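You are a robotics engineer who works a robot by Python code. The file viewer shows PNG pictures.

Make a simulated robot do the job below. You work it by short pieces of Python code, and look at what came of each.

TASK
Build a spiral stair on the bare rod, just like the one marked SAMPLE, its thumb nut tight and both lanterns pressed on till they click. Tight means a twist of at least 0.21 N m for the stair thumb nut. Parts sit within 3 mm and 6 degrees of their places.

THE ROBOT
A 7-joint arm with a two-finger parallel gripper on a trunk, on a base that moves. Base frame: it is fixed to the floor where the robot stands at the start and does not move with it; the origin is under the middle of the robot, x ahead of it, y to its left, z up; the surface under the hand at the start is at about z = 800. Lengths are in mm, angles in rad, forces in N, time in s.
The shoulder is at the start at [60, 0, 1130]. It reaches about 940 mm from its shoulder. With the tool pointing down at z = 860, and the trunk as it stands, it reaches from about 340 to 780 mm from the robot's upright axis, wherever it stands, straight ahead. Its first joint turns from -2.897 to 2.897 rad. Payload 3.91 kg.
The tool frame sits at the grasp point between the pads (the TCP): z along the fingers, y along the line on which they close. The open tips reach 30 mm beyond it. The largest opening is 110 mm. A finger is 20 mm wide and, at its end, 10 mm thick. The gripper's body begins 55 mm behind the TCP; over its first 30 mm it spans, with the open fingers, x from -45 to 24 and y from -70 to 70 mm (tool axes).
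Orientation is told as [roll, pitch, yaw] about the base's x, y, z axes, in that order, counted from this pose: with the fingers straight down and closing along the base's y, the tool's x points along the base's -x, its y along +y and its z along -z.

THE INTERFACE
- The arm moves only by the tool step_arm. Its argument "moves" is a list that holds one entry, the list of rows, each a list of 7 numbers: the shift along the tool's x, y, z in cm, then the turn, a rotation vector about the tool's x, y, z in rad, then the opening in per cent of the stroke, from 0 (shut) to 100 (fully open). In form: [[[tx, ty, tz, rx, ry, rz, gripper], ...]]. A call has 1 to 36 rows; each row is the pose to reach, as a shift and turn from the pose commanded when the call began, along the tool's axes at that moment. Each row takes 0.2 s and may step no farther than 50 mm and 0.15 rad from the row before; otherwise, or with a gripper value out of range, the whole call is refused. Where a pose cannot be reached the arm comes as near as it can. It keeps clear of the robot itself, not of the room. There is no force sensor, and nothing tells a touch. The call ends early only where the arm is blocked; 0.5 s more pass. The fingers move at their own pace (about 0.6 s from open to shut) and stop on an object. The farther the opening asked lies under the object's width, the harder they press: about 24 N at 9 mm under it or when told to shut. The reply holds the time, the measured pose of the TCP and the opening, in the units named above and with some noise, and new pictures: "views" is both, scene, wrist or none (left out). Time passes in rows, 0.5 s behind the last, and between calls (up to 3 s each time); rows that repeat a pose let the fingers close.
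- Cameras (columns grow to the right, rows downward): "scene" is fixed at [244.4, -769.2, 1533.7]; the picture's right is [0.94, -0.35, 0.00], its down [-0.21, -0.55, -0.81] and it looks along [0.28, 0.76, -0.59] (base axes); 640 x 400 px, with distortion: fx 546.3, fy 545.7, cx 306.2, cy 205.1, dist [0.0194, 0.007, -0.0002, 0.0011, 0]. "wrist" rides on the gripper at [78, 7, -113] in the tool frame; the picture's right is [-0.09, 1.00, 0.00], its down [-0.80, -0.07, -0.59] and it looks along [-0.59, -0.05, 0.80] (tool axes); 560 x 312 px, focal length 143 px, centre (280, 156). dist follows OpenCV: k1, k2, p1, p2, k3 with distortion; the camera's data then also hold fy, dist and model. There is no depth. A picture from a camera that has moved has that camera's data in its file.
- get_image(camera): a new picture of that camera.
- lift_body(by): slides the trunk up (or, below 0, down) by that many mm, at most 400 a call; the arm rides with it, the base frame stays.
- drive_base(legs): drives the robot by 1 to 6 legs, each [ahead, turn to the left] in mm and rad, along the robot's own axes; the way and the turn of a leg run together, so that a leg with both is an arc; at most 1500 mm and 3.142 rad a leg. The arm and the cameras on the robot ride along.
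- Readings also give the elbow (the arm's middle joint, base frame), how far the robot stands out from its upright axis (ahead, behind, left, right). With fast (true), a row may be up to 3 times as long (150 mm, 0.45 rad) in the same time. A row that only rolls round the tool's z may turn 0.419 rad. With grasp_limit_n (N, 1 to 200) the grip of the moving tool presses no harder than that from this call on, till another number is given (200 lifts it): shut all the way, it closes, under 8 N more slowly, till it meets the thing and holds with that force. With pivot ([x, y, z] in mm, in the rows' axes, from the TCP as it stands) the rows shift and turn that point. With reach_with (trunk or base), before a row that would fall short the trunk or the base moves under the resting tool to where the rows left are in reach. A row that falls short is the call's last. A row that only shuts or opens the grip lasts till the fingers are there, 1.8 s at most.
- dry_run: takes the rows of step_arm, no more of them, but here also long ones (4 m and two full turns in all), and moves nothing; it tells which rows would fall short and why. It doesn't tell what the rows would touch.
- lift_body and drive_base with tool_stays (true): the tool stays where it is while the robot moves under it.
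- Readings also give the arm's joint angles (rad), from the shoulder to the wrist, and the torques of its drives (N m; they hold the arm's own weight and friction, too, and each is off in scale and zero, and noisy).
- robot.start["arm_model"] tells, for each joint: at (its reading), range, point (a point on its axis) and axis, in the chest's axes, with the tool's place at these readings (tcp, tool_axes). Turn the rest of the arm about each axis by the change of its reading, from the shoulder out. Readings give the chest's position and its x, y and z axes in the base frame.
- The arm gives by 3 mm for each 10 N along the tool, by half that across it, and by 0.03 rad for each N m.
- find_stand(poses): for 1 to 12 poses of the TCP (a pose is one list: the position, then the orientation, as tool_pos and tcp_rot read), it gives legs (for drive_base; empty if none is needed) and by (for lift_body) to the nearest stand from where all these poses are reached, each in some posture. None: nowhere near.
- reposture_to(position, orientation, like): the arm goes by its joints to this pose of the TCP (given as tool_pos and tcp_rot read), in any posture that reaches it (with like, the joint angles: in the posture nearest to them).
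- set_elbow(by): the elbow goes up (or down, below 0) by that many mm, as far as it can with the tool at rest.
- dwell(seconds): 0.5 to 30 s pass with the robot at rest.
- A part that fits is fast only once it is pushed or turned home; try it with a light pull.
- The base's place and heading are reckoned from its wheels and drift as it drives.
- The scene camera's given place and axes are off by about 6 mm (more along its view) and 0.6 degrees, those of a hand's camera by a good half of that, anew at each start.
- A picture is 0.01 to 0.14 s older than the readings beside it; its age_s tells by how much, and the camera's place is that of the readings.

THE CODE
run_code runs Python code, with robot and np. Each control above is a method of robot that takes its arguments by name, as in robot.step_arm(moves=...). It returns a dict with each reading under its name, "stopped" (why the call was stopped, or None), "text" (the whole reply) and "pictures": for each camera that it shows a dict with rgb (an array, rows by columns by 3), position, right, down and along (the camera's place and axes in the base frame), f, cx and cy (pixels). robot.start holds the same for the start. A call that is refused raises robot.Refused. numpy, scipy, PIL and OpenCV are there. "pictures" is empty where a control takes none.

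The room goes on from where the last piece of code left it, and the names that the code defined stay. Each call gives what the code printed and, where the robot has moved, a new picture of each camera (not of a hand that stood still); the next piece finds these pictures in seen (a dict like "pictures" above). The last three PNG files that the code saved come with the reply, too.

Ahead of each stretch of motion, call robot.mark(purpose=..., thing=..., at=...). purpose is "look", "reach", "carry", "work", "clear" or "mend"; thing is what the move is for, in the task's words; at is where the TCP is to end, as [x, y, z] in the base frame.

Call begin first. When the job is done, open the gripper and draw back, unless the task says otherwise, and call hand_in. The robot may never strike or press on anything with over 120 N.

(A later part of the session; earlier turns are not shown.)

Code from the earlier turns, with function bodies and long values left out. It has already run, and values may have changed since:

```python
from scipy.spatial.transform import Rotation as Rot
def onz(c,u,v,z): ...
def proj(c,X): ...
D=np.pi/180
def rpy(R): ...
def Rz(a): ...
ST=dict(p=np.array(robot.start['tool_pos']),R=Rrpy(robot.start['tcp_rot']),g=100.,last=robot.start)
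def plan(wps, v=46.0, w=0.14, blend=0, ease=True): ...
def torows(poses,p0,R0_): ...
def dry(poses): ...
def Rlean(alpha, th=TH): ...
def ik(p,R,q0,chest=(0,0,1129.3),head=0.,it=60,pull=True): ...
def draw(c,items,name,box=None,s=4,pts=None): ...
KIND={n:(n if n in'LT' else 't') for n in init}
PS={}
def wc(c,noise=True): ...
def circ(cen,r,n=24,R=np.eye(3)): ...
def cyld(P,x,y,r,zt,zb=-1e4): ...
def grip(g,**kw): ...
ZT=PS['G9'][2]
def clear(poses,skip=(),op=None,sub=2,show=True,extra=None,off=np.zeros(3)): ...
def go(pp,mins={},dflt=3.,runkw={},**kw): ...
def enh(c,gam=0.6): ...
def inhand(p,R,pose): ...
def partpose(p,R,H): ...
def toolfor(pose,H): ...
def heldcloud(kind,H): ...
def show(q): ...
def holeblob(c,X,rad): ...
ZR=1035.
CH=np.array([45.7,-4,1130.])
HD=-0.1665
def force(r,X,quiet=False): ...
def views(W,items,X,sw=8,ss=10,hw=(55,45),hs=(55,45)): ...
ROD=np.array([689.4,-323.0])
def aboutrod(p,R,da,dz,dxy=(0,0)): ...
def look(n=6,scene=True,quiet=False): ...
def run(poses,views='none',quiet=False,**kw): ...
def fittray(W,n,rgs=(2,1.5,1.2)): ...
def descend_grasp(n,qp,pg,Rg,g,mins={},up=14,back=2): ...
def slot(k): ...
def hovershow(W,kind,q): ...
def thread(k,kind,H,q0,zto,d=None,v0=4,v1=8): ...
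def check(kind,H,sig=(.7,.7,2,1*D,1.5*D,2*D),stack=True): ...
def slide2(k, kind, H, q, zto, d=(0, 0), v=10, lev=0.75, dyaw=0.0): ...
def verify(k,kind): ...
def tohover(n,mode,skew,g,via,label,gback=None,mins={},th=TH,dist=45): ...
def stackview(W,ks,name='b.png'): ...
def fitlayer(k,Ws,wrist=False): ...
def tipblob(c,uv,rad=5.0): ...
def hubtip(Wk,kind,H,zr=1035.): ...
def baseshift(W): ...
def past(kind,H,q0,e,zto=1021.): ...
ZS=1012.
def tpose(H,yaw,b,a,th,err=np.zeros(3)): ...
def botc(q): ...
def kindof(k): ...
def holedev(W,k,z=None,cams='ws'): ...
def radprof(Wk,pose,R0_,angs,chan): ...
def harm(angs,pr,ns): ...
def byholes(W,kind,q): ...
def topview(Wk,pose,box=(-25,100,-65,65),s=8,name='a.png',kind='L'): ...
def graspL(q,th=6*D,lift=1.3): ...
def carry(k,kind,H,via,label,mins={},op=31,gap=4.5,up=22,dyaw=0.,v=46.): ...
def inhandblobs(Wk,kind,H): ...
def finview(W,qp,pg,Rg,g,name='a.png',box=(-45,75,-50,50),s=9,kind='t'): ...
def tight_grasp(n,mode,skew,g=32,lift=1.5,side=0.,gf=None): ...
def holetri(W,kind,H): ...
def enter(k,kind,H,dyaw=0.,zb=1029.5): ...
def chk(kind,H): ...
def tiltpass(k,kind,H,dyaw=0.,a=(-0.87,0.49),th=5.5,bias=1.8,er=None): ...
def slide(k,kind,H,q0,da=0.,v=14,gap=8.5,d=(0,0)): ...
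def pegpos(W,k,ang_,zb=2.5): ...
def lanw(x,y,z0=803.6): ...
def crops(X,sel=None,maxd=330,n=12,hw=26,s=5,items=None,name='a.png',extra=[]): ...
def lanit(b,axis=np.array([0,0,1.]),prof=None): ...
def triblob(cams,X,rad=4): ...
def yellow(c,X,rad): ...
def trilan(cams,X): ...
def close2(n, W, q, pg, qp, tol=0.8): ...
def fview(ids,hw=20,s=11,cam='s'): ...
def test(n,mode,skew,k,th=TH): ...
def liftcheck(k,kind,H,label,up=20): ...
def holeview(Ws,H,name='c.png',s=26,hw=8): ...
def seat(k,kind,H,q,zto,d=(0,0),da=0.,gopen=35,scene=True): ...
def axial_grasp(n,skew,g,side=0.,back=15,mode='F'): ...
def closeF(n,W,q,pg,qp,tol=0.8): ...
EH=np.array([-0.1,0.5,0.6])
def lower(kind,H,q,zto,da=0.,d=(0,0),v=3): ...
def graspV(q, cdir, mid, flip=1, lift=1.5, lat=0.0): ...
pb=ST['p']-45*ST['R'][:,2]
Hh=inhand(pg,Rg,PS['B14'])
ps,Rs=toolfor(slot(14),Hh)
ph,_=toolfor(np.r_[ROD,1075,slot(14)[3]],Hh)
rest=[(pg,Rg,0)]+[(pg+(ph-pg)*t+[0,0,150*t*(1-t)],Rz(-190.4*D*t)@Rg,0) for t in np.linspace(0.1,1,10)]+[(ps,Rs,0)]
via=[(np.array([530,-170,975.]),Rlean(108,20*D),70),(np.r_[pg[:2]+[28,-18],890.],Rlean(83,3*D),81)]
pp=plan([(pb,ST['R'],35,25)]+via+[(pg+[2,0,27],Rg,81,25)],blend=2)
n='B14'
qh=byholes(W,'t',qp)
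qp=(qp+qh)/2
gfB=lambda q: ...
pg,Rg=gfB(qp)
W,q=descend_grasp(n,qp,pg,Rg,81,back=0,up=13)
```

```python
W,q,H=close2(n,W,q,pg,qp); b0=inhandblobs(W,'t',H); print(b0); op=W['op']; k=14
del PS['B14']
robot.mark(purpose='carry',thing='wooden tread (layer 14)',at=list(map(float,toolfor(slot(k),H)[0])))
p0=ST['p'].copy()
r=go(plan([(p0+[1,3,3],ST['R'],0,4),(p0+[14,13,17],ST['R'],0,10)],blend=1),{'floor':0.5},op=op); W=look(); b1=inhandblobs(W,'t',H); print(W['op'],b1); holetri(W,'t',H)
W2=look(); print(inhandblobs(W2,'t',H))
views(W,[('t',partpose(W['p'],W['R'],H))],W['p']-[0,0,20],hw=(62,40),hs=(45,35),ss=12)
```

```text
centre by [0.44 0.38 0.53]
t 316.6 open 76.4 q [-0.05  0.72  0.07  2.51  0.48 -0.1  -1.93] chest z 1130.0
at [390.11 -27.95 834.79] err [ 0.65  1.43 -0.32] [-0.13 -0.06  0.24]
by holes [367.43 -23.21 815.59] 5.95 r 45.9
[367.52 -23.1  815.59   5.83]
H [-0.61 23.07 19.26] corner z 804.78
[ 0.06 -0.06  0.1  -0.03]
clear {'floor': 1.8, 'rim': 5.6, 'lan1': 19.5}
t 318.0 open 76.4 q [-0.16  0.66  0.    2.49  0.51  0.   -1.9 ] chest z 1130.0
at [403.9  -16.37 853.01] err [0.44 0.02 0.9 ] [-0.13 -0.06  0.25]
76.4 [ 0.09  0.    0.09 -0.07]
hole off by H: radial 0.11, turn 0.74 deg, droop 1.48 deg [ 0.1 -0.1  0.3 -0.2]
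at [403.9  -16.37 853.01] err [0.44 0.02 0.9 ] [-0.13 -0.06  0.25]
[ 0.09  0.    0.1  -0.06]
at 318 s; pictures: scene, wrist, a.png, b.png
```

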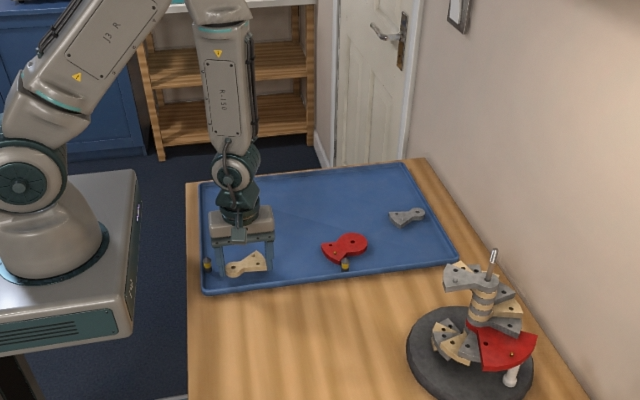

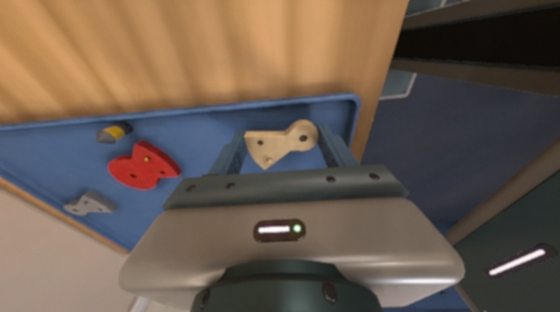

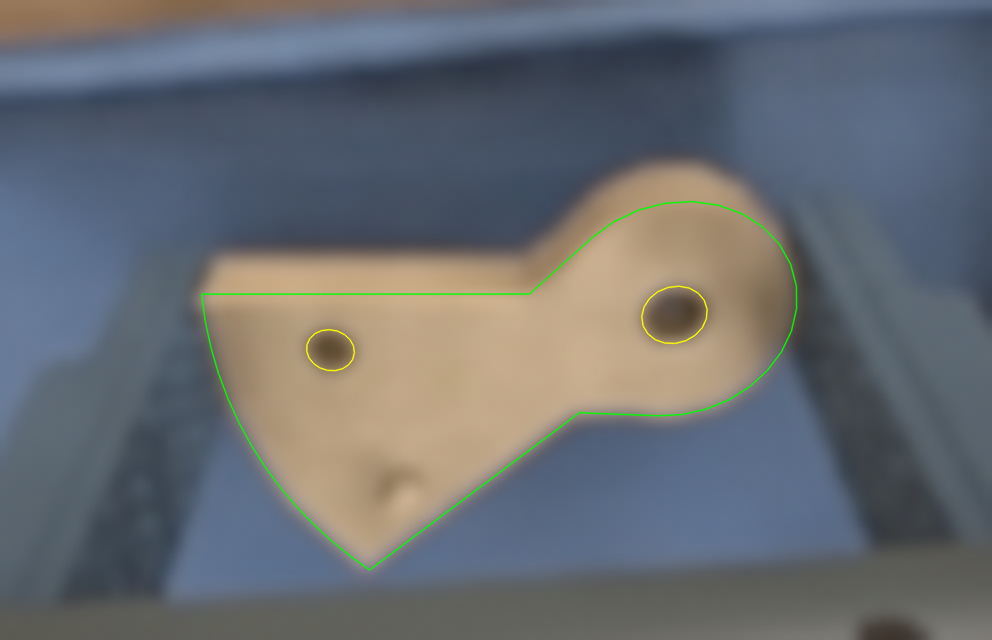

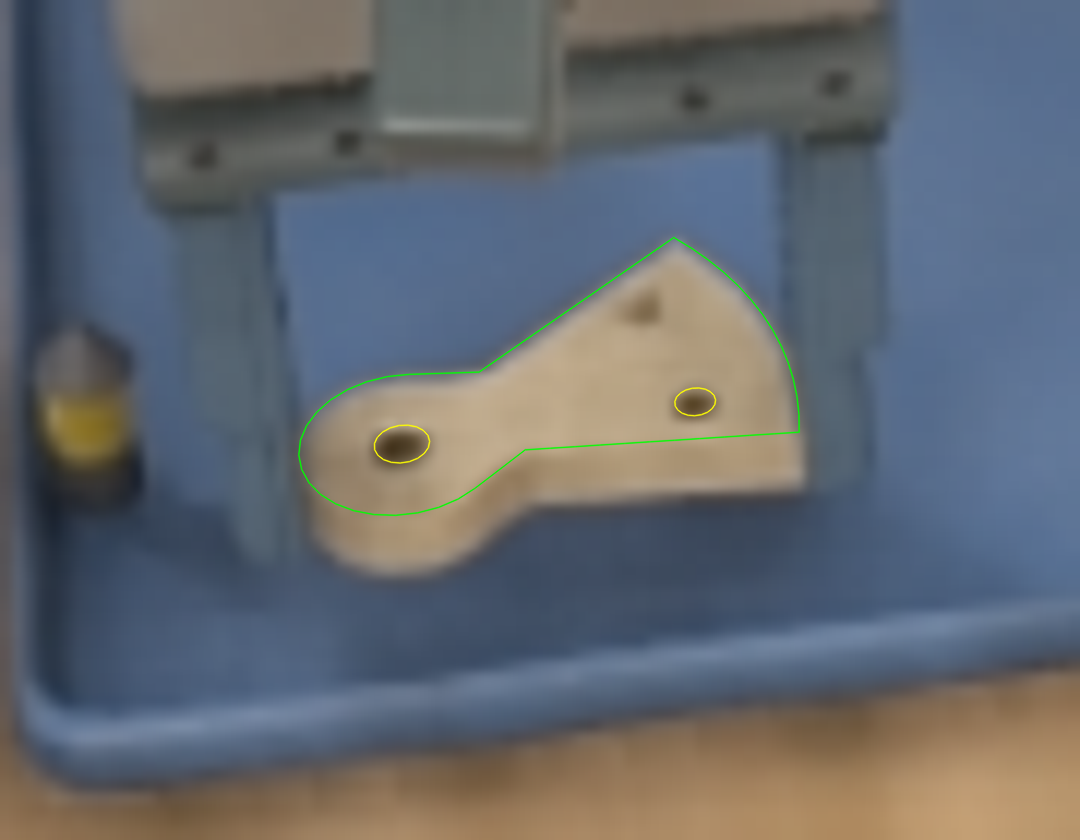

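```python
def carryV(k,kind,H,via,gap=48,dyaw=0.,op=31,v=40.,up=0,mins={}):
    s=slot(k); s[3]+=dyaw; pa,Ra=toolfor(np.r_[ROD,ZR+12+gap,s[3]],H)
    pp=plan(([(ST['p']+[0,0,up],ST['R'],0,18)] if up else [])+via+[(pa-EH,Ra,0,28)],blend=2,v=v)
    hc=heldcloud(kind,H); hr=min(cyld(hc@R.T+p,*ROD,4,ZR).min() for p,R,g in pp); print('held-rod',round(hr,1),'rows',len(pp)); assert hr>12
    m=dict(rim=0.5,floor=0.5); m.update(mins)
    r=go(pp,m,op=op,extra=hc); W=look(); q0=partpose(W['p'],W['R'],H); print('by H',show(q0)); return W,q0
dy=0.2*D
via=[(np.array([440,-45,905.]),Rlean(55,0),0),(np.array([520,-140,1020.]),Rlean(-15,0),0),(np.array([625,-265,1112.]),Rlean(-90,0),0)]
W,q0=carryV(k,'t',H,via,dyaw=dy,op=76.4)
print(W['op'],inhandblobs(W,'t',H)); holetri(W,'t',H)
views(W,[('t',q0),circ(np.r_[ROD,ZR],3),circ(np.r_[ROD,ZS],4),('t',slot(13))],np.r_[q0[:2]+[-15,0],q0[2]-20],hw=(55,42),hs=(45,45),ss=11,sw=10)
```

```text
held-rod 47.3 rows 26
clear {'rim': 17.4}
NOT RUN {} would fall short: row 24, 25, 26 (row 24: joint 7 at its end (1 is at the shoulder); short by 5.0 mm and 1.274 rad; another posture of the arm reaches the last pose; with reach_with the robot looks for a place from which the rows are in reach)
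Traceback (most recent call last):
  File "code207", line 10, in <module>
    W,q0=carryV(k,'t',H,via,dyaw=dy,op=76.4)
         ~~~~~~^^^^^^^^^^^^^^^^^^^^^^^^^^^^^
  File "code207", line 7, in carryV
    r=go(pp,m,op=op,extra=hc); W=look(); q0=partpose(W['p'],W['R'],H); print('by H',show(q0)); return W,q0
  File "code35", line 29, in go
    if bad or 'every row' not in t: print('NOT RUN',bad,t); raise RuntimeError('path flagged')
                                                            ^^^^^^^^^^^^^^^^^^^^^^^^^^^^^^^^^^
RuntimeError: path flagged
at 318 s; pictures: scene, wrist
```

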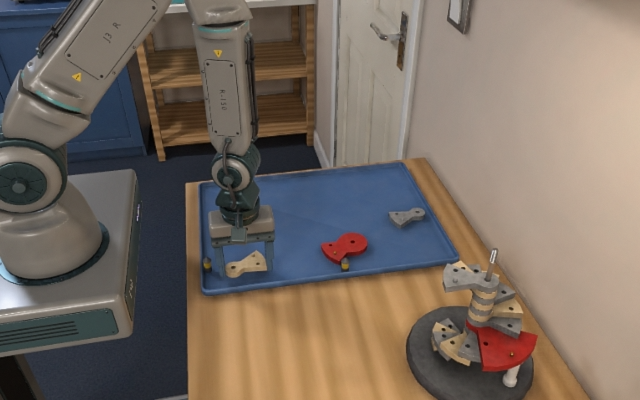

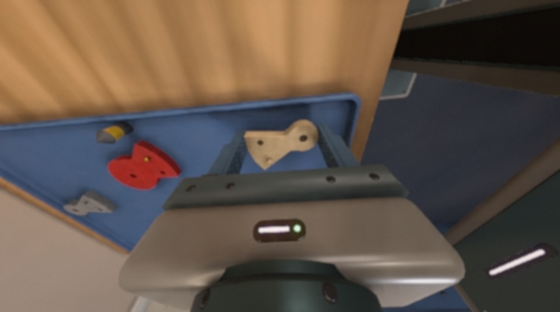

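```python
_torows0=torows
def torows(poses,p0,R0_):
    rows=_torows0(poses,p0,R0_); prev=np.zeros(3)
    for r_ in rows:
        v_=np.array(r_[3:6]); a=np.linalg.norm(v_)
        if a>1e-6:
            c=[v_*(1+2*np.pi*j/a) for j in(-1,0,1)]; v_=min(c,key=lambda x:np.linalg.norm(x-prev))
        r_[3:6]=[float(x) for x in v_]; prev=v_
    return rows
W,q0=carryV(k,'t',H,via,dyaw=dy,op=76.4)
print(W['op'],inhandblobs(W,'t',H)); holetri(W,'t',H)
views(W,[('t',q0),circ(np.r_[ROD,ZR],3),circ(np.r_[ROD,ZS],4),('t',slot(13))],np.r_[q0[:2]+[-15,0],q0[2]-20],hw=(55,42),hs=(45,45),ss=11,sw=10)
```

```text
held-rod 47.3 rows 26
clear {'rim': 17.4}
t 323.8 open 76.4 q [-0.18  1.02 -1.17  1.09  0.91  1.51  0.97] chest z 1129.6
at [ 667.97 -313.16 1113.12] err [-0.08  1.68 -0.48] [-0.09 -0.02  0.33]
by H [ 689.48 -321.73 1093.94  176.23    0.09    0.02]
76.4 [-0.02  0.46 -0.03  0.13]
hole off by H: radial -0.10, turn 0.42 deg, droop 0.24 deg [ 0.6  0.1 -1.3 -0.3]
at 324 s; pictures: scene, wrist, a.png, b.png
```

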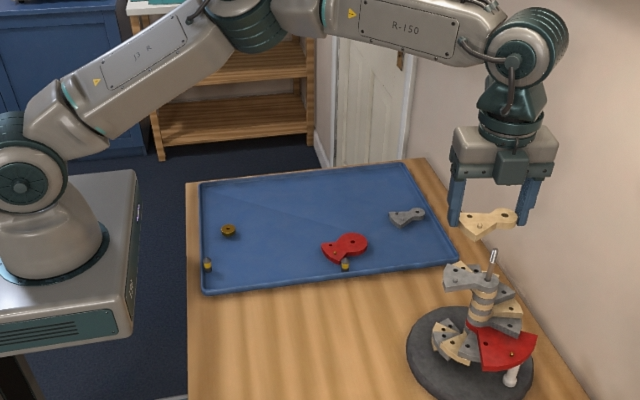

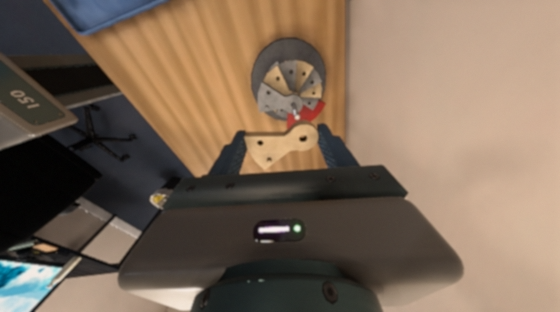

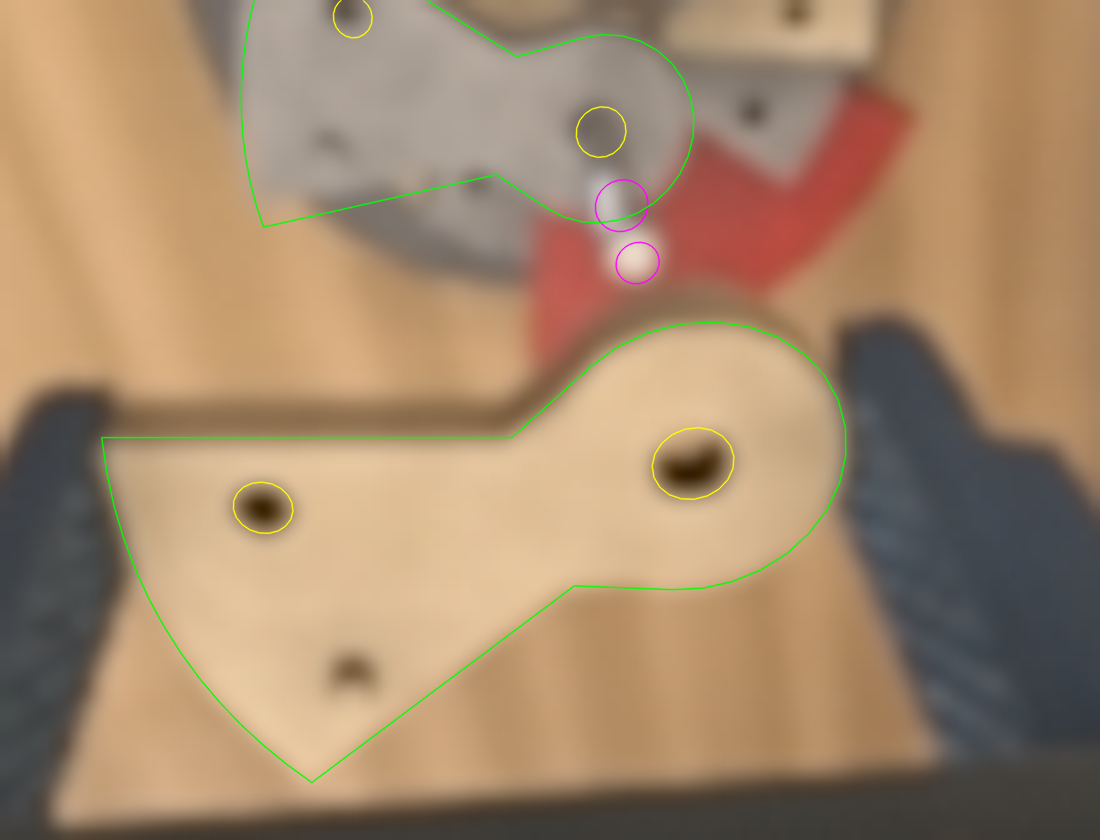

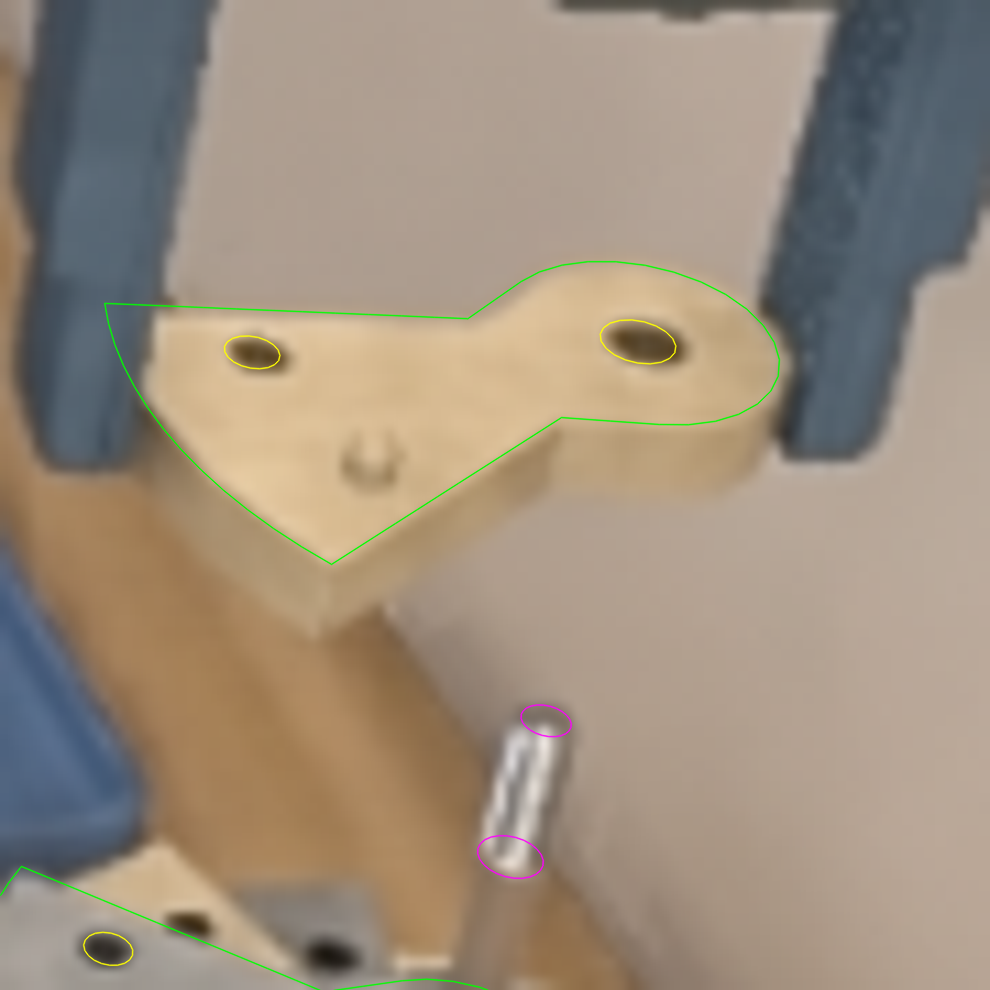

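```python
cw=wc(W); u=proj(cw,np.r_[ROD,ZR])[0]
x0,y0=int(u[0])-6,int(u[1])-6; im=cw['rgb'][y0:y0+13,x0:x0+13].astype(float); g_=im[...,1]+im[...,2]; yy,xx=np.mgrid[y0:y0+13,x0:x0+13]+.5
m=(np.hypot(xx-u[0],yy-u[1])<3.2); w_=np.clip(g_-np.percentile(g_[m],35),0,None)*m; ub=np.array([(w_*xx).sum(),(w_*yy).sum()])/w_.sum(); print(ub-u,(onz(cw,*ub,ZR)[:2]-ROD).round(2))
holedev(W,13,slot(13)[2]+0.2); holedev(W,12,slot(12)[2]+0.1);holedev(W,11,slot(11)[2]+0.1);holedev(W,10,slot(10)[2]+0.1);holedev(W,9,slot(9)[2]+0.1)
draw(enh(cw,0.8),[('t',slot(13)),('t',slot(12)),('t',slot(11))],'a.png',(245,35,335,130),11)
cs=wc(W['scene']); print('scene hub hole',(holeblob(cs,q0[:3],4)-proj(cs,q0[:3])[0]).round(2))
```

```text
[-0.5426305  -1.00781728] [-0.15  1.68]
hole 13 dev,r (wrist; scene) [-0.95 47.8   0.75 46.19]
hole 12 dev,r (wrist; scene) [-0.53 47.86 -0.15 45.7 ]
hole 11 dev,r (wrist; scene) [ 0.87 47.71 -0.1  45.05]
hole 10 dev,r (wrist; scene) [ 1.98 46.87  3.33 40.97]
hole 9 dev,r (wrist; scene) [ 1.93 45.8  -0.79 46.5 ]
scene hub hole [0.87 0.19]
at 324 s; pictures: a.png
```

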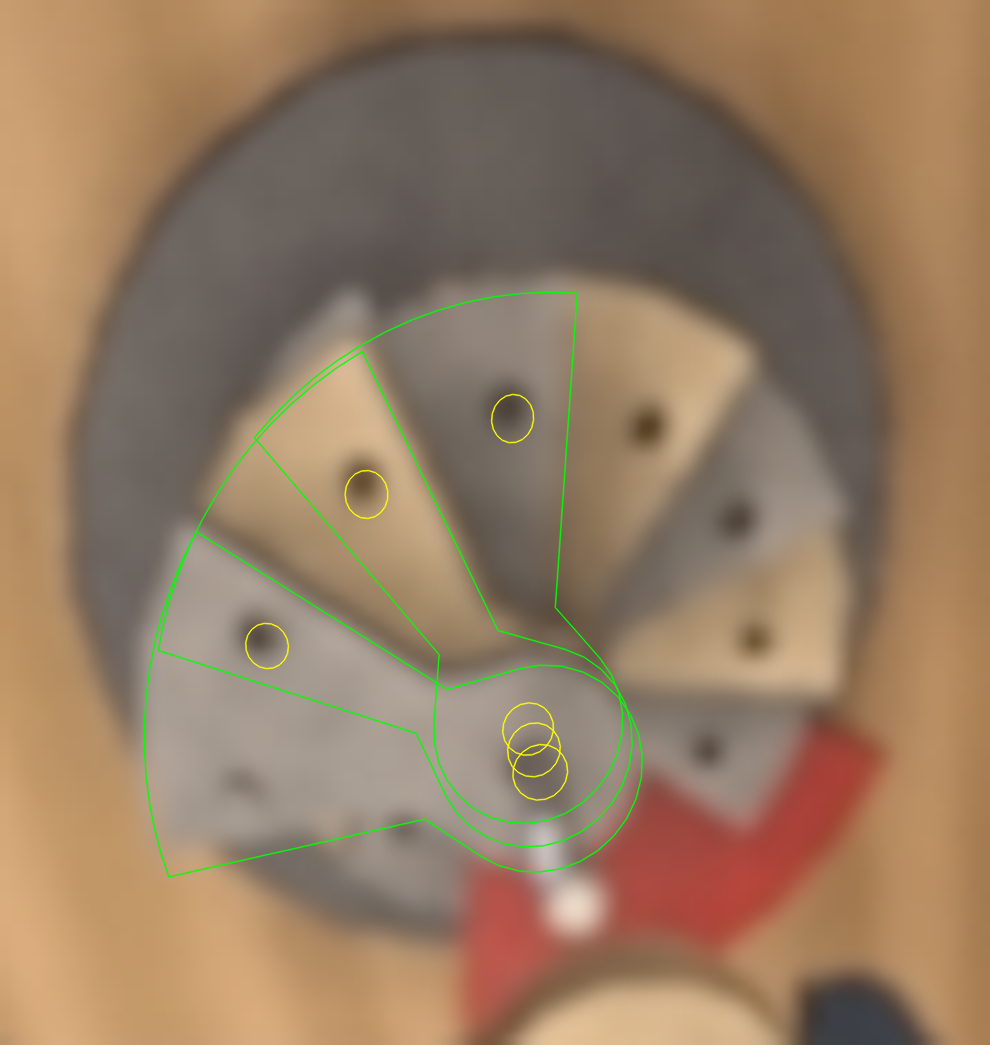

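```python
RO=np.array([0.,0.]); dy=0.; er=np.array([0.05,0.35,0.3]); yw=slot(k)[3]+dy; a=np.array([1.,0])
Rc=Rot.from_rotvec(-0.6*ST['rerr']).as_matrix()
w=[]
for z,v in((ZR+6,16),(ZR+1.5,3),(1031.,3)):
    p,R=tpose(H,yw,np.r_[ROD,z],a,0,er); w.append((p,Rc@R,0,v))
r=go(plan(w,blend=0.8,w=0.05),op=76.4,off=ST['err']); W,q0,d,F=chk('t',H); print(inhandblobs(W,'t',H))
views(W,[('t',q0),circ(np.r_[ROD,ZR],3),circ(np.r_[ROD,ZS],4)],np.r_[q0[:2]+[-15,0],q0[2]-10],hw=(55,42),hs=(45,35),ss=13,sw=10)
```

```text
clear {'rod': 10.5}
t 325.4 open 76.4 q [-0.19  1.08 -1.15  1.16  0.95  1.42  0.95] chest z 1129.1
at [ 668.22 -314.22 1062.98] err [0.3  0.4  1.08] [-0.23 -0.06  0.21]
by H [ 689.66 -323.   1043.82  175.71    0.17    0.06] bottom [ 0.27 -0.04 19.82]
F on hand [-0.4  0.3  0.4] dtau [ 0.14 -0.06  0.23  0.03  0.09 -0.05  0.04]
hole off by H: radial 0.01, turn 0.61 deg, droop 0.55 deg [ 0.5  0.1 -1.  -0.2]
[-0.1   0.16 -0.03  0.14]
at 325 s; pictures: scene, wrist, a.png, b.png
```

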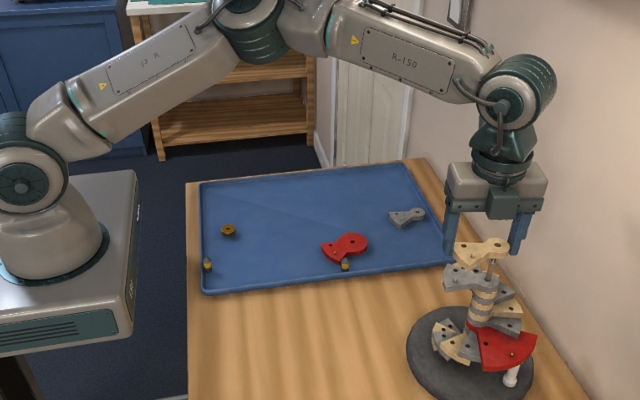

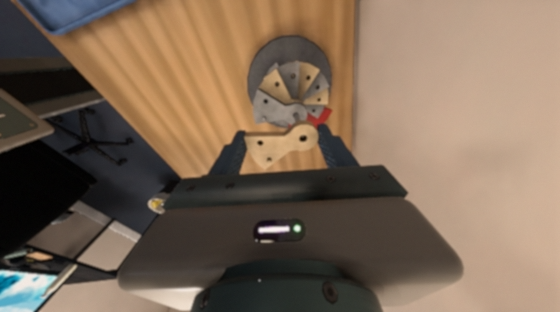

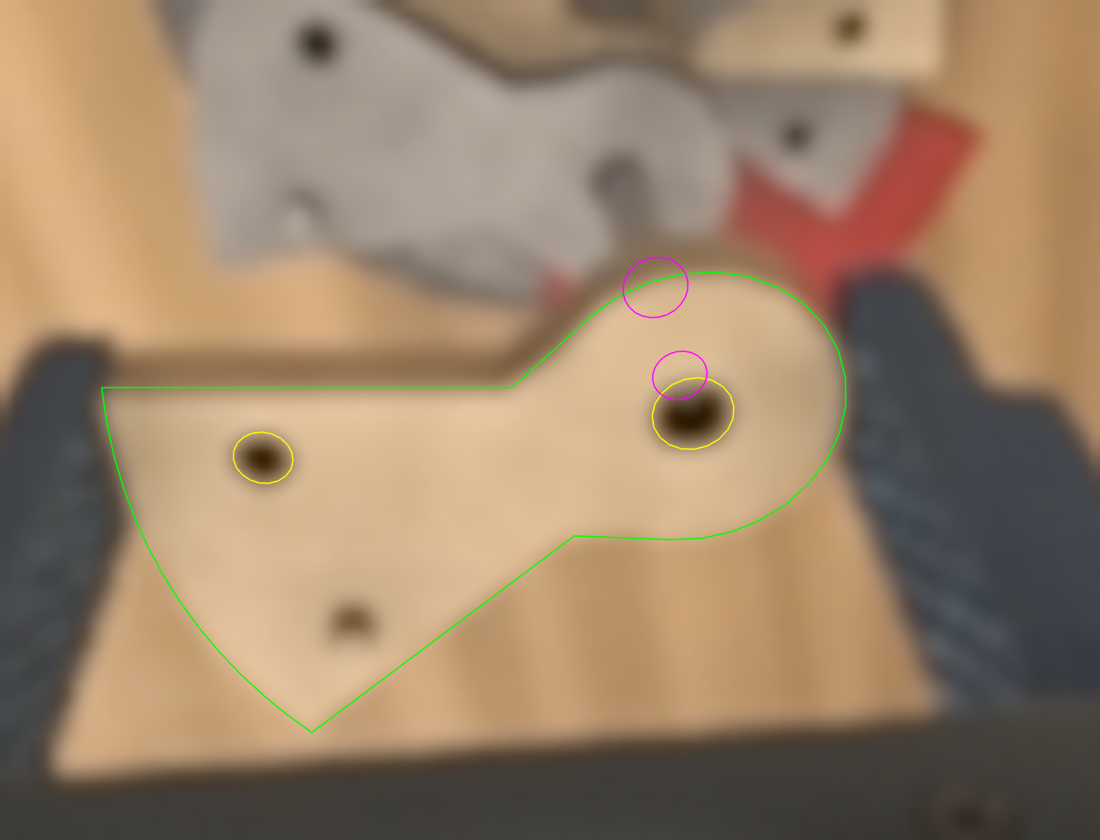

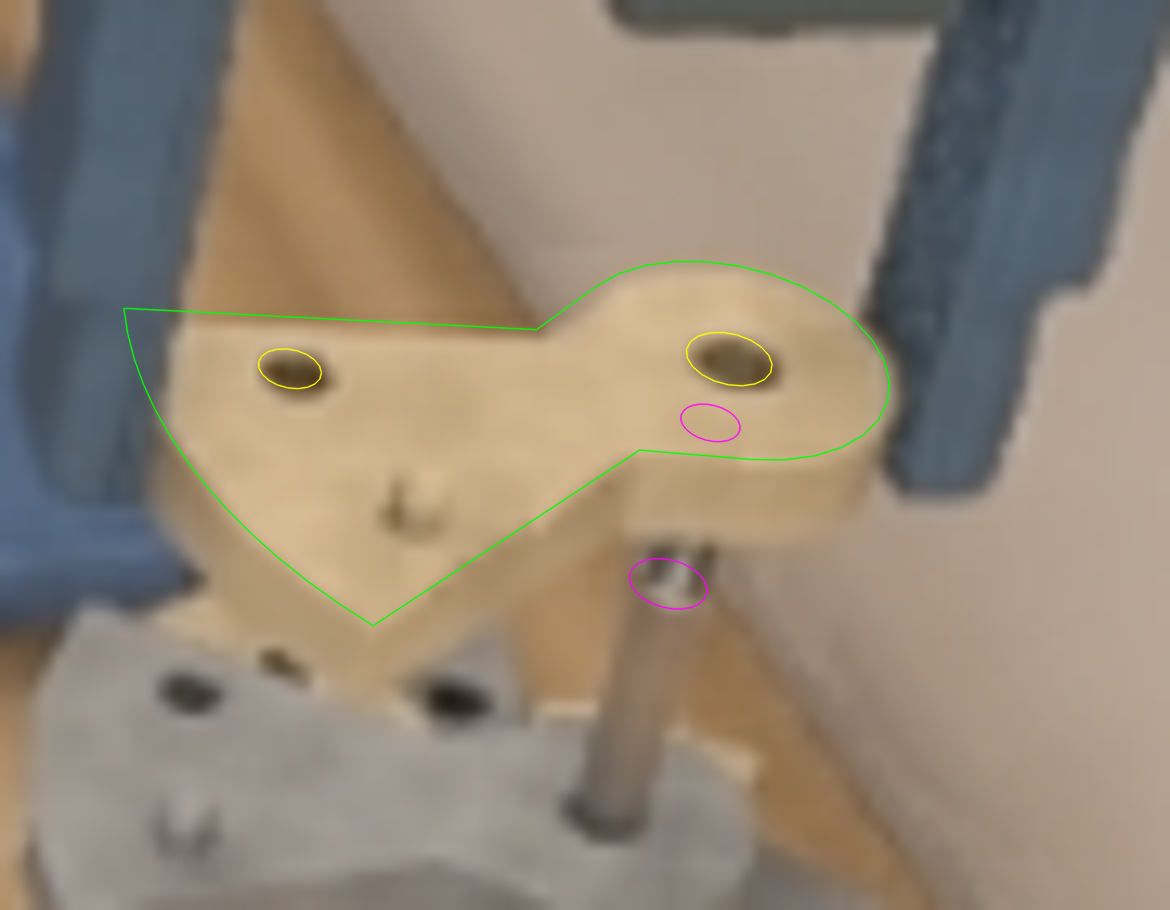

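```python
W,q0,d,F=tiltpass(k,'t',H,-0.2*D,a=(0.87,-0.49),er=np.array([0.3,0.2,0.7])); print(inhandblobs(W,'t',H))
holedev(W,14,q0[2]); holedev(W,13,slot(13)[2]+0.2)
views(W,[('t',q0),('t',slot(13))],np.r_[q0[:2]+[-15,0],q0[2]-10],hw=(55,42),hs=(45,35),ss=13,sw=10)
```

```text
clear {'rod': 11.1}
t 327.9 open 76.4 q [-0.2   1.09 -1.13  1.2   0.96  1.38  0.93] chest z 1129.6
at [ 667.15 -314.1  1042.93] err [-0.56  0.29  5.03] [-0.32 -0.48  0.13]
by H [ 688.72 -322.97 1023.96  175.63    0.28    0.51] bottom [-0.58 -0.04 -0.04]
F on hand [-0.8 -0.4  7.6] dtau [-0.38  4.26  2.48  1.26  0.15  0.19 -0.  ]
hole off by H: radial -0.12, turn 0.09 deg, droop -0.31 deg [ 0.4  0.1 -0.8 -0.2]
[ 2.22  0.04 -0.02  0.14]
hole 14 dev,r (wrist; scene) [ 0.05 46.6   0.75 46.1 ]
hole 13 dev,r (wrist; scene) [-0.5  47.2  -2.07 46.94]
at 328 s; pictures: scene, wrist, a.png, b.png
```

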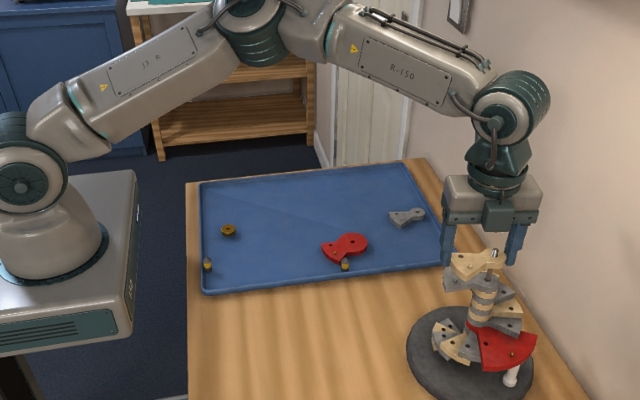

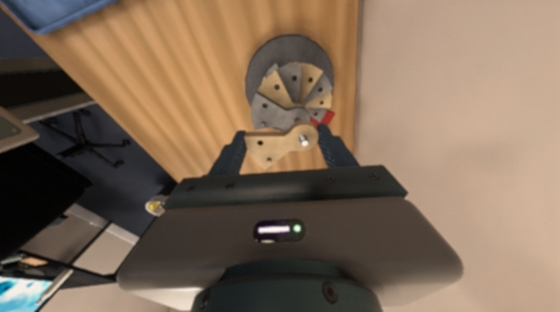

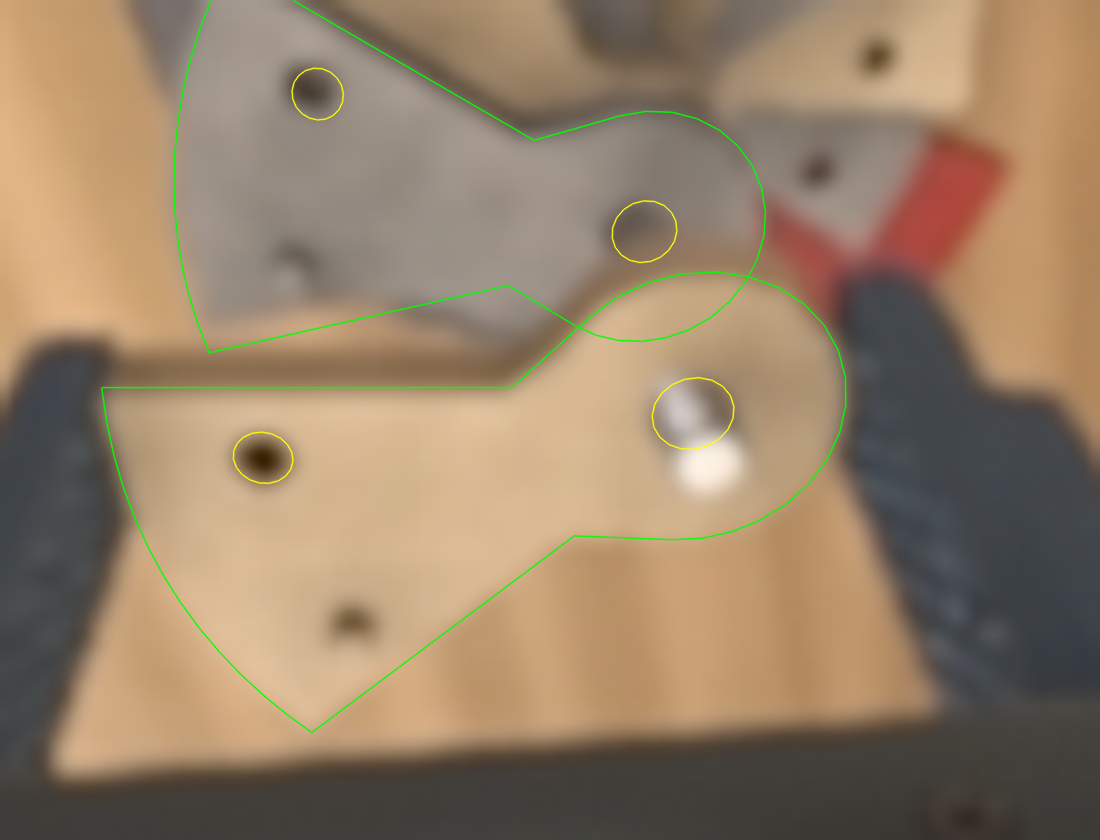

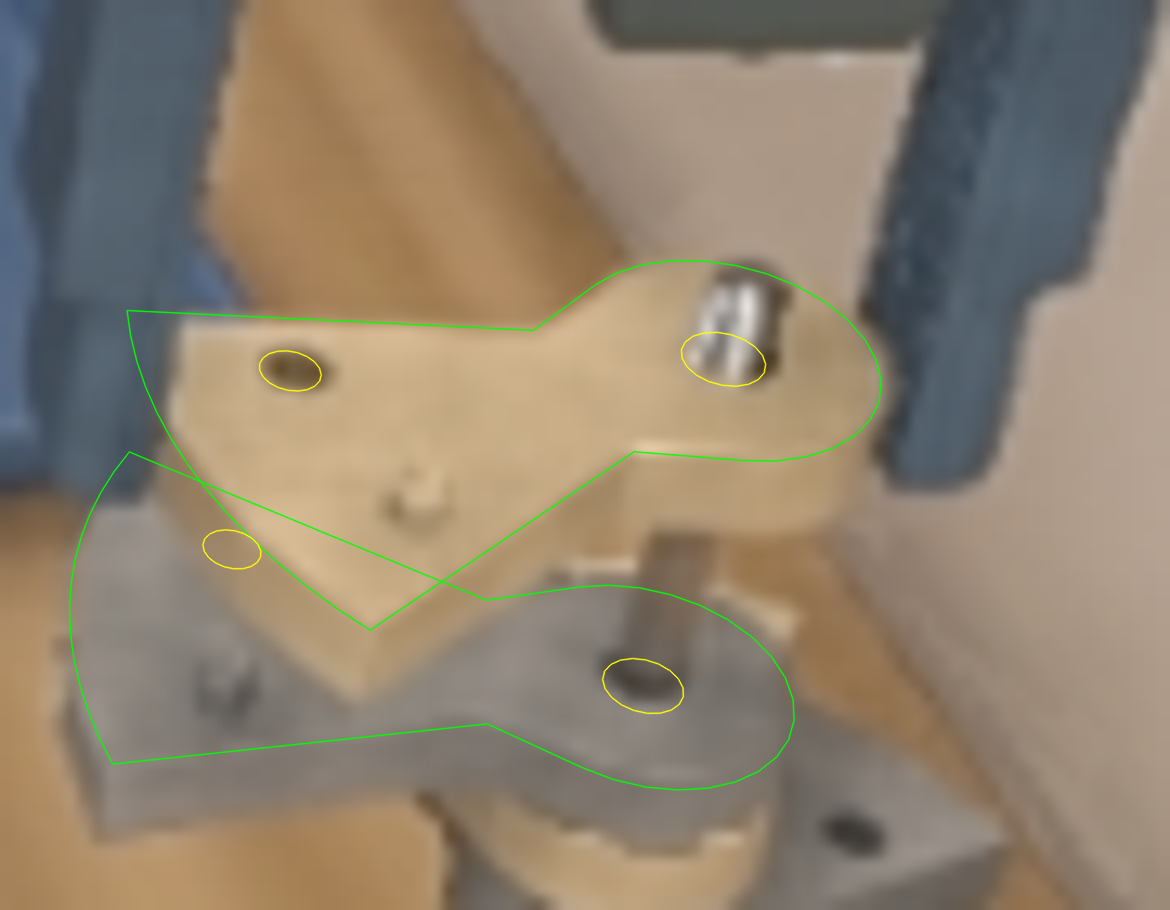

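```python
cw=wc(W); b=botc(q0); X=np.r_[b[:2],b[2]+23.0]; u=proj(cw,X)[0]
def brightblob(c,u,rad=3.6):
    g_=c['rgb'][...,2].astype(float); V,U=np.mgrid[:g_.shape[0],:g_.shape[1]]+.5; uv=np.array(u,float)
    for i in range(6):
        d=np.hypot(U-uv[0],V-uv[1]); top=g_[d<1.2].mean(); bg=np.median(g_[(d>rad+1)&(d<rad+2.5)]); w_=np.clip((g_-bg)/(top-bg)-0.55,0,0.3)*(d<rad); uv=np.array([(w_*U).sum(),(w_*V).sum()])/w_.sum()
    return uv
ub=brightblob(cw,u); P=onz(cw,*ub,X[2]); print(ub-u,'tip - hole bottom',(P[:2]-b[:2]).round(2))
uu=proj(cw,q0[:3])[0].astype(int)
draw(enh(cw,1.0),[('t',q0),circ(X,3)],'a.png',(uu[0]-22,uu[1]-20,uu[0]+22,uu[1]+20),22)
print('commanded bottom',(botc(partpose(ST['p'],ST['R'],H))-np.r_[ROD,ZS]).round(2))
```

```text
[-0.29270466 -0.51780657] tip - hole bottom [-0.05  0.69]
commanded bottom [-0.3 -0.2 -5.3]
at 328 s; pictures: a.png
```

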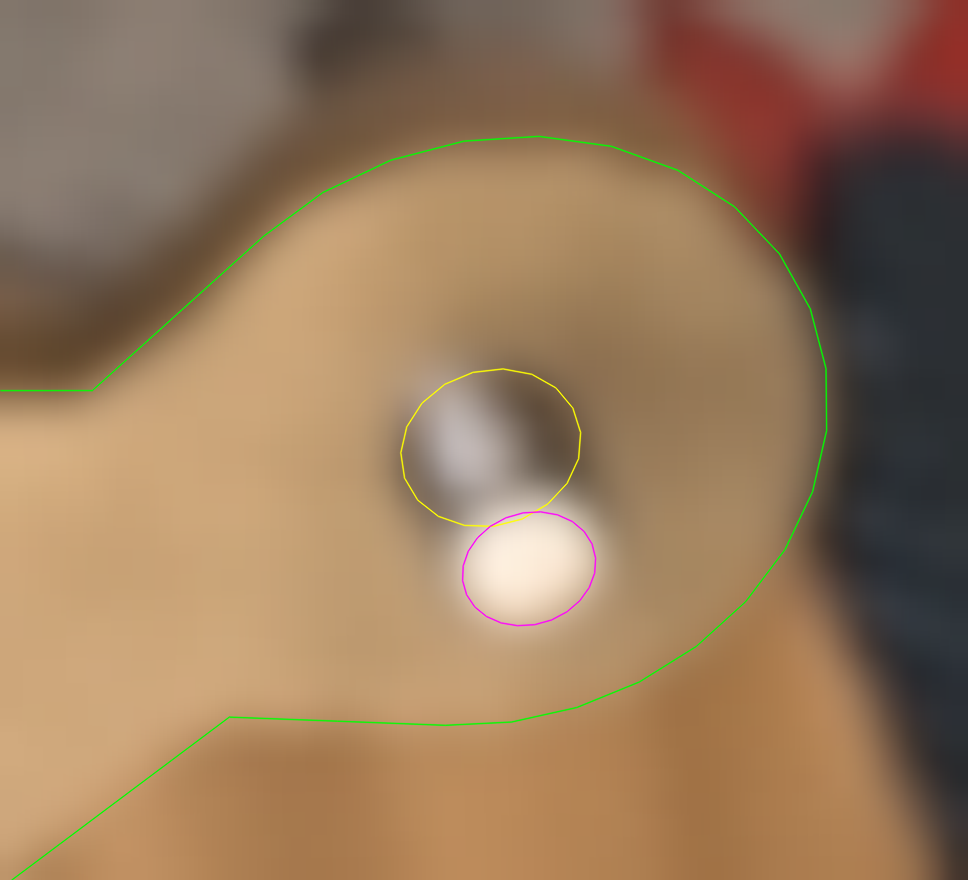

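```python
robot.mark(purpose='mend',thing='wooden tread (layer 14)',at=list(map(float,ST['p'])))
p0=ST['p'].copy(); R_=ST['R']
w=[(p0+[-0.1,0.3,2.4],R_,0,2.5),(p0+[-0.2,0.9,2.4],R_,0,0.45),(p0+[-0.45,0.6,1.6],R_,0,0.6),(p0+[-0.25,0.5,0],R_,0,1.5)]
r=run(plan(w,blend=0.5)); W,q0,d,F=chk('t',H)
cw=wc(W); b=botc(q0); X=np.r_[b[:2],1035.]; u=proj(cw,X)[0]; ub=brightblob(cw,u); print('tip - hole',(onz(cw,*ub,X[2])[:2]-b[:2]).round(2))
```

```text
t 329.5 open 76.4 q [-0.2   1.11 -1.15  1.2   0.98  1.38  0.93] chest z 1131.1
at [ 667.3  -312.9  1038.83] err [-0.15  0.99  0.93] [-0.21  0.    0.21]
by H [ 688.73 -321.7  1019.66  175.71    0.21    0.02] bottom [-0.67  1.26 -4.34]
F on hand [ 0.2 -0.6 -0.9] dtau [-0.48 -0.79 -0.07  0.29  0.    0.01 -0.02]
hole off by H: radial -0.00, turn 0.80 deg, droop 0.84 deg [ 0.7  0.1 -1.4 -0.3]
tip - hole [ 0.08 -0.87]
at 330 s; pictures: scene, wrist
```

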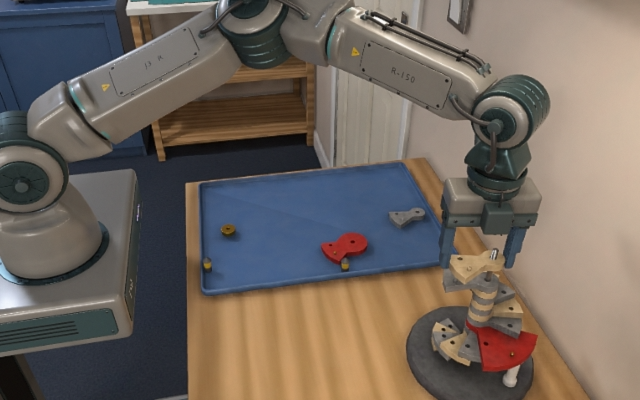

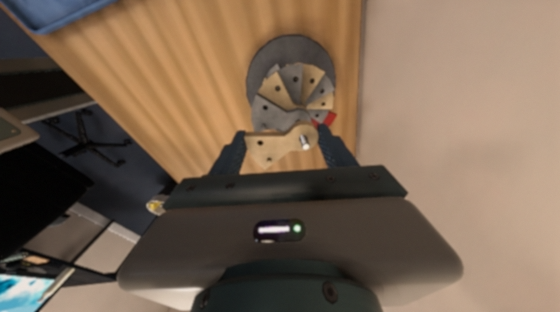

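```python
robot.mark(purpose='carry',thing='wooden tread (layer 14)',at=list(map(float,toolfor(slot(k),H)[0])))
p,R=aboutrod(ST['p'],ST['R'],-0.2*D,slot(k)[2]+9-q0[2],(0.1,-0.2)); p2=p+[0,0,-5.2]
r=go(plan([(p,R,0,12),(p2,R,0,3)],blend=1.0),dict(t13=0.3),op=76.4,off=ST['err']); W,q0,d,F=chk('t',H); print(slot(k)[2],inhandblobs(W,'t',H)); holedev(W,14,q0[2]); holedev(W,13,slot(13)[2]+0.2,'w')
views(W,[('t',q0),('t',slot(13))],np.r_[q0[:2]+[-15,0],q0[2]-10],hw=(55,42),hs=(45,35),ss=13,sw=10)
```

```text
clear {'t13': 4.9, 'rod': 10.0, 't12': 17.1}
t 330.8 open 76.4 q [-0.2   1.14 -1.12  1.22  1.    1.33  0.92] chest z 1131.1
at [ 667.01 -313.12 1009.42] err [-0.57  0.9   0.08] [-0.2   0.03  0.34]
by H [ 688.42 -321.94  990.24  175.64    0.21   -0.02] bottom [ -0.99   1.01 -33.76]
F on hand [ 0.1 -0.1 -0.5] dtau [ 0.16 -0.58  0.02  0.15  0.04  0.01 -0.02]
hole off by H: radial -0.25, turn 0.22 deg, droop -0.18 deg [ 0.9  0.2 -1.9 -0.4]
987.3 [-0.24  0.06 -0.02  0.13]
hole 14 dev,r (wrist; scene) [-0.7  47.31 -0.31 45.78]
hole 13 dev,r (wrist; scene) [-0.49 48.  ]
at 331 s; pictures: scene, wrist, a.png, b.png
```

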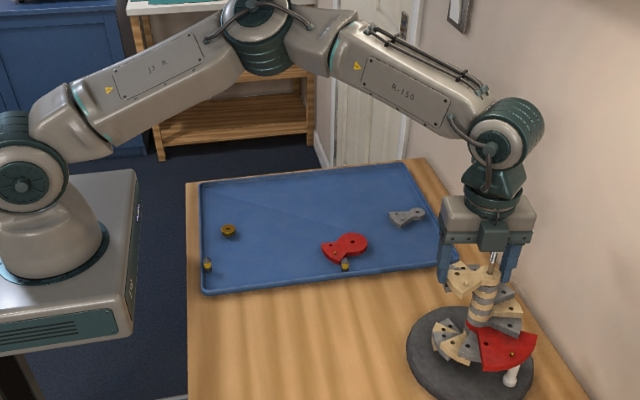

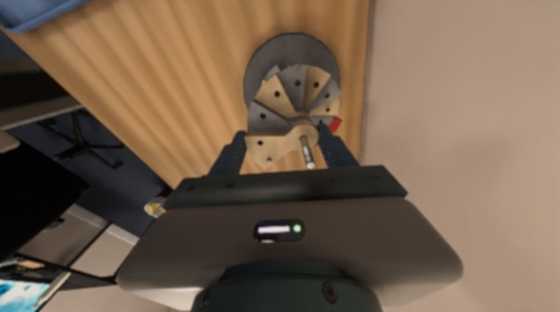

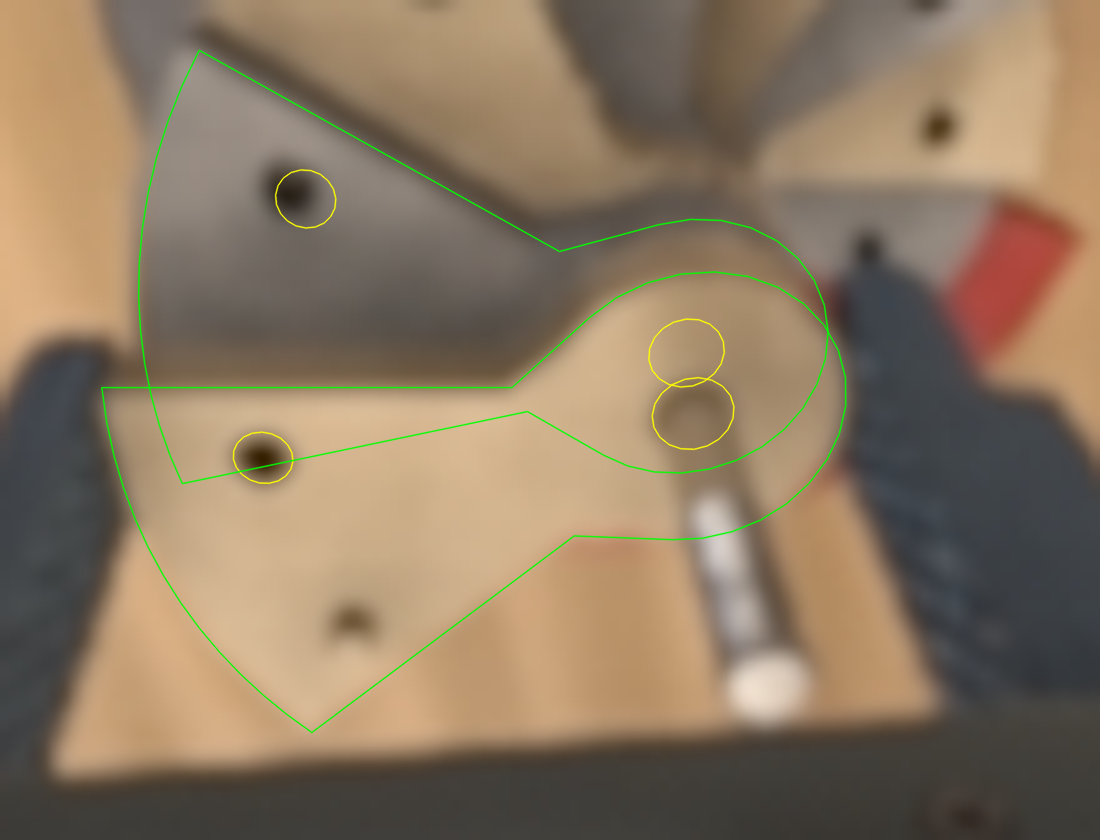

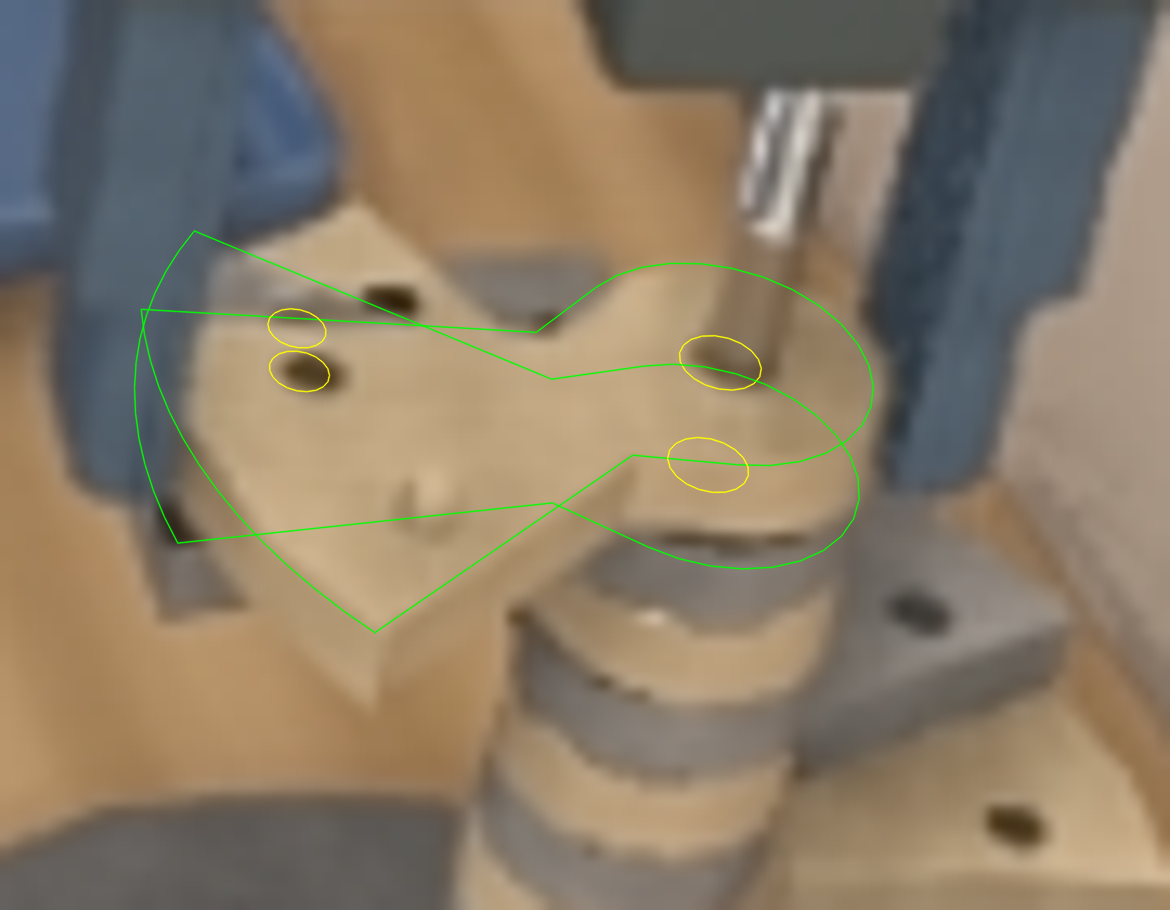

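```python
robot.mark(purpose='clear',thing='wooden tread (layer 14)',at=list(map(float,ST['p']+[0,0,28])))
r=grip(81); W=look(8); PS['t14']=slot(14); KIND['t14']='t'; holedev(W,14,slot(14)[2]+0.3); holedev(W,13,slot(13)[2]+0.2,'w')
views(W,[('t',slot(14))],np.r_[q0[:2]+[-15,0],q0[2]-10],hw=(55,42),hs=(45,35),ss=13,sw=10)
n='G3'
for sk in(7.5,-7.5):
    gf=lambda q:graspV(q,90+sk,0,1,lift=1.6)
    pg,Rg=gf(PS[n]); print(sk,pg.round(1),rpy(Rg)/D)
    u=np.array([np.cos(69*D),np.sin(69*D),0])
    via=[(ST['p']+[0,0,26],ST['R'],81,16),(ST['p']+[0,0,38]+60*u,ST['R'],81),(np.array([745,-80,960.]),Rlean(-40,0),45)]
    pp=plan(via+[(pg+[-3,-2,42],Rg,34),(pg+[0,0,24],Rg,34,16)],blend=2); print(len(pp)); clear(pp,off=ST['err']); clear([(pg,Rg,34)],sub=1); print(dry(pp+[(pg,Rg,34)]))
```

```text
t 331.3 open 89.5 q [-0.2   1.14 -1.12  1.22  1.    1.34  0.92] chest z 1131.1
at [ 667.79 -313.24 1010.17] err [0.2  0.77 0.83] [-0.21  0.05 -0.15]
hole 14 dev,r (wrist; scene) [-1.55 46.88  0.6  46.46]
hole 13 dev,r (wrist; scene) [-1.66 47.37]
7.5 [798.6  32.7 835.2] [0.         0.         9.54299409]
22
clear {'t14': 5.0, 't13': 8.7, 'G3': 14.6, 'rod': 16.9, 'rim': 18.8, 't12': 19.7}
clear {'floor': 1.6, 'G3': 2.8, 'rim': 10.7}
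every row is in reach
-7.5 [798.6  32.7 835.2] [ 0.          0.         -5.45700591]
20
clear {'t14': 5.0, 't13': 8.7, 'G3': 14.6, 'rod': 16.9, 't12': 19.7}
clear {'floor': 1.6, 'G3': 2.8, 'rim': 17.4}
every row is in reach
at 331 s; pictures: scene, wrist, a.png, b.png
```

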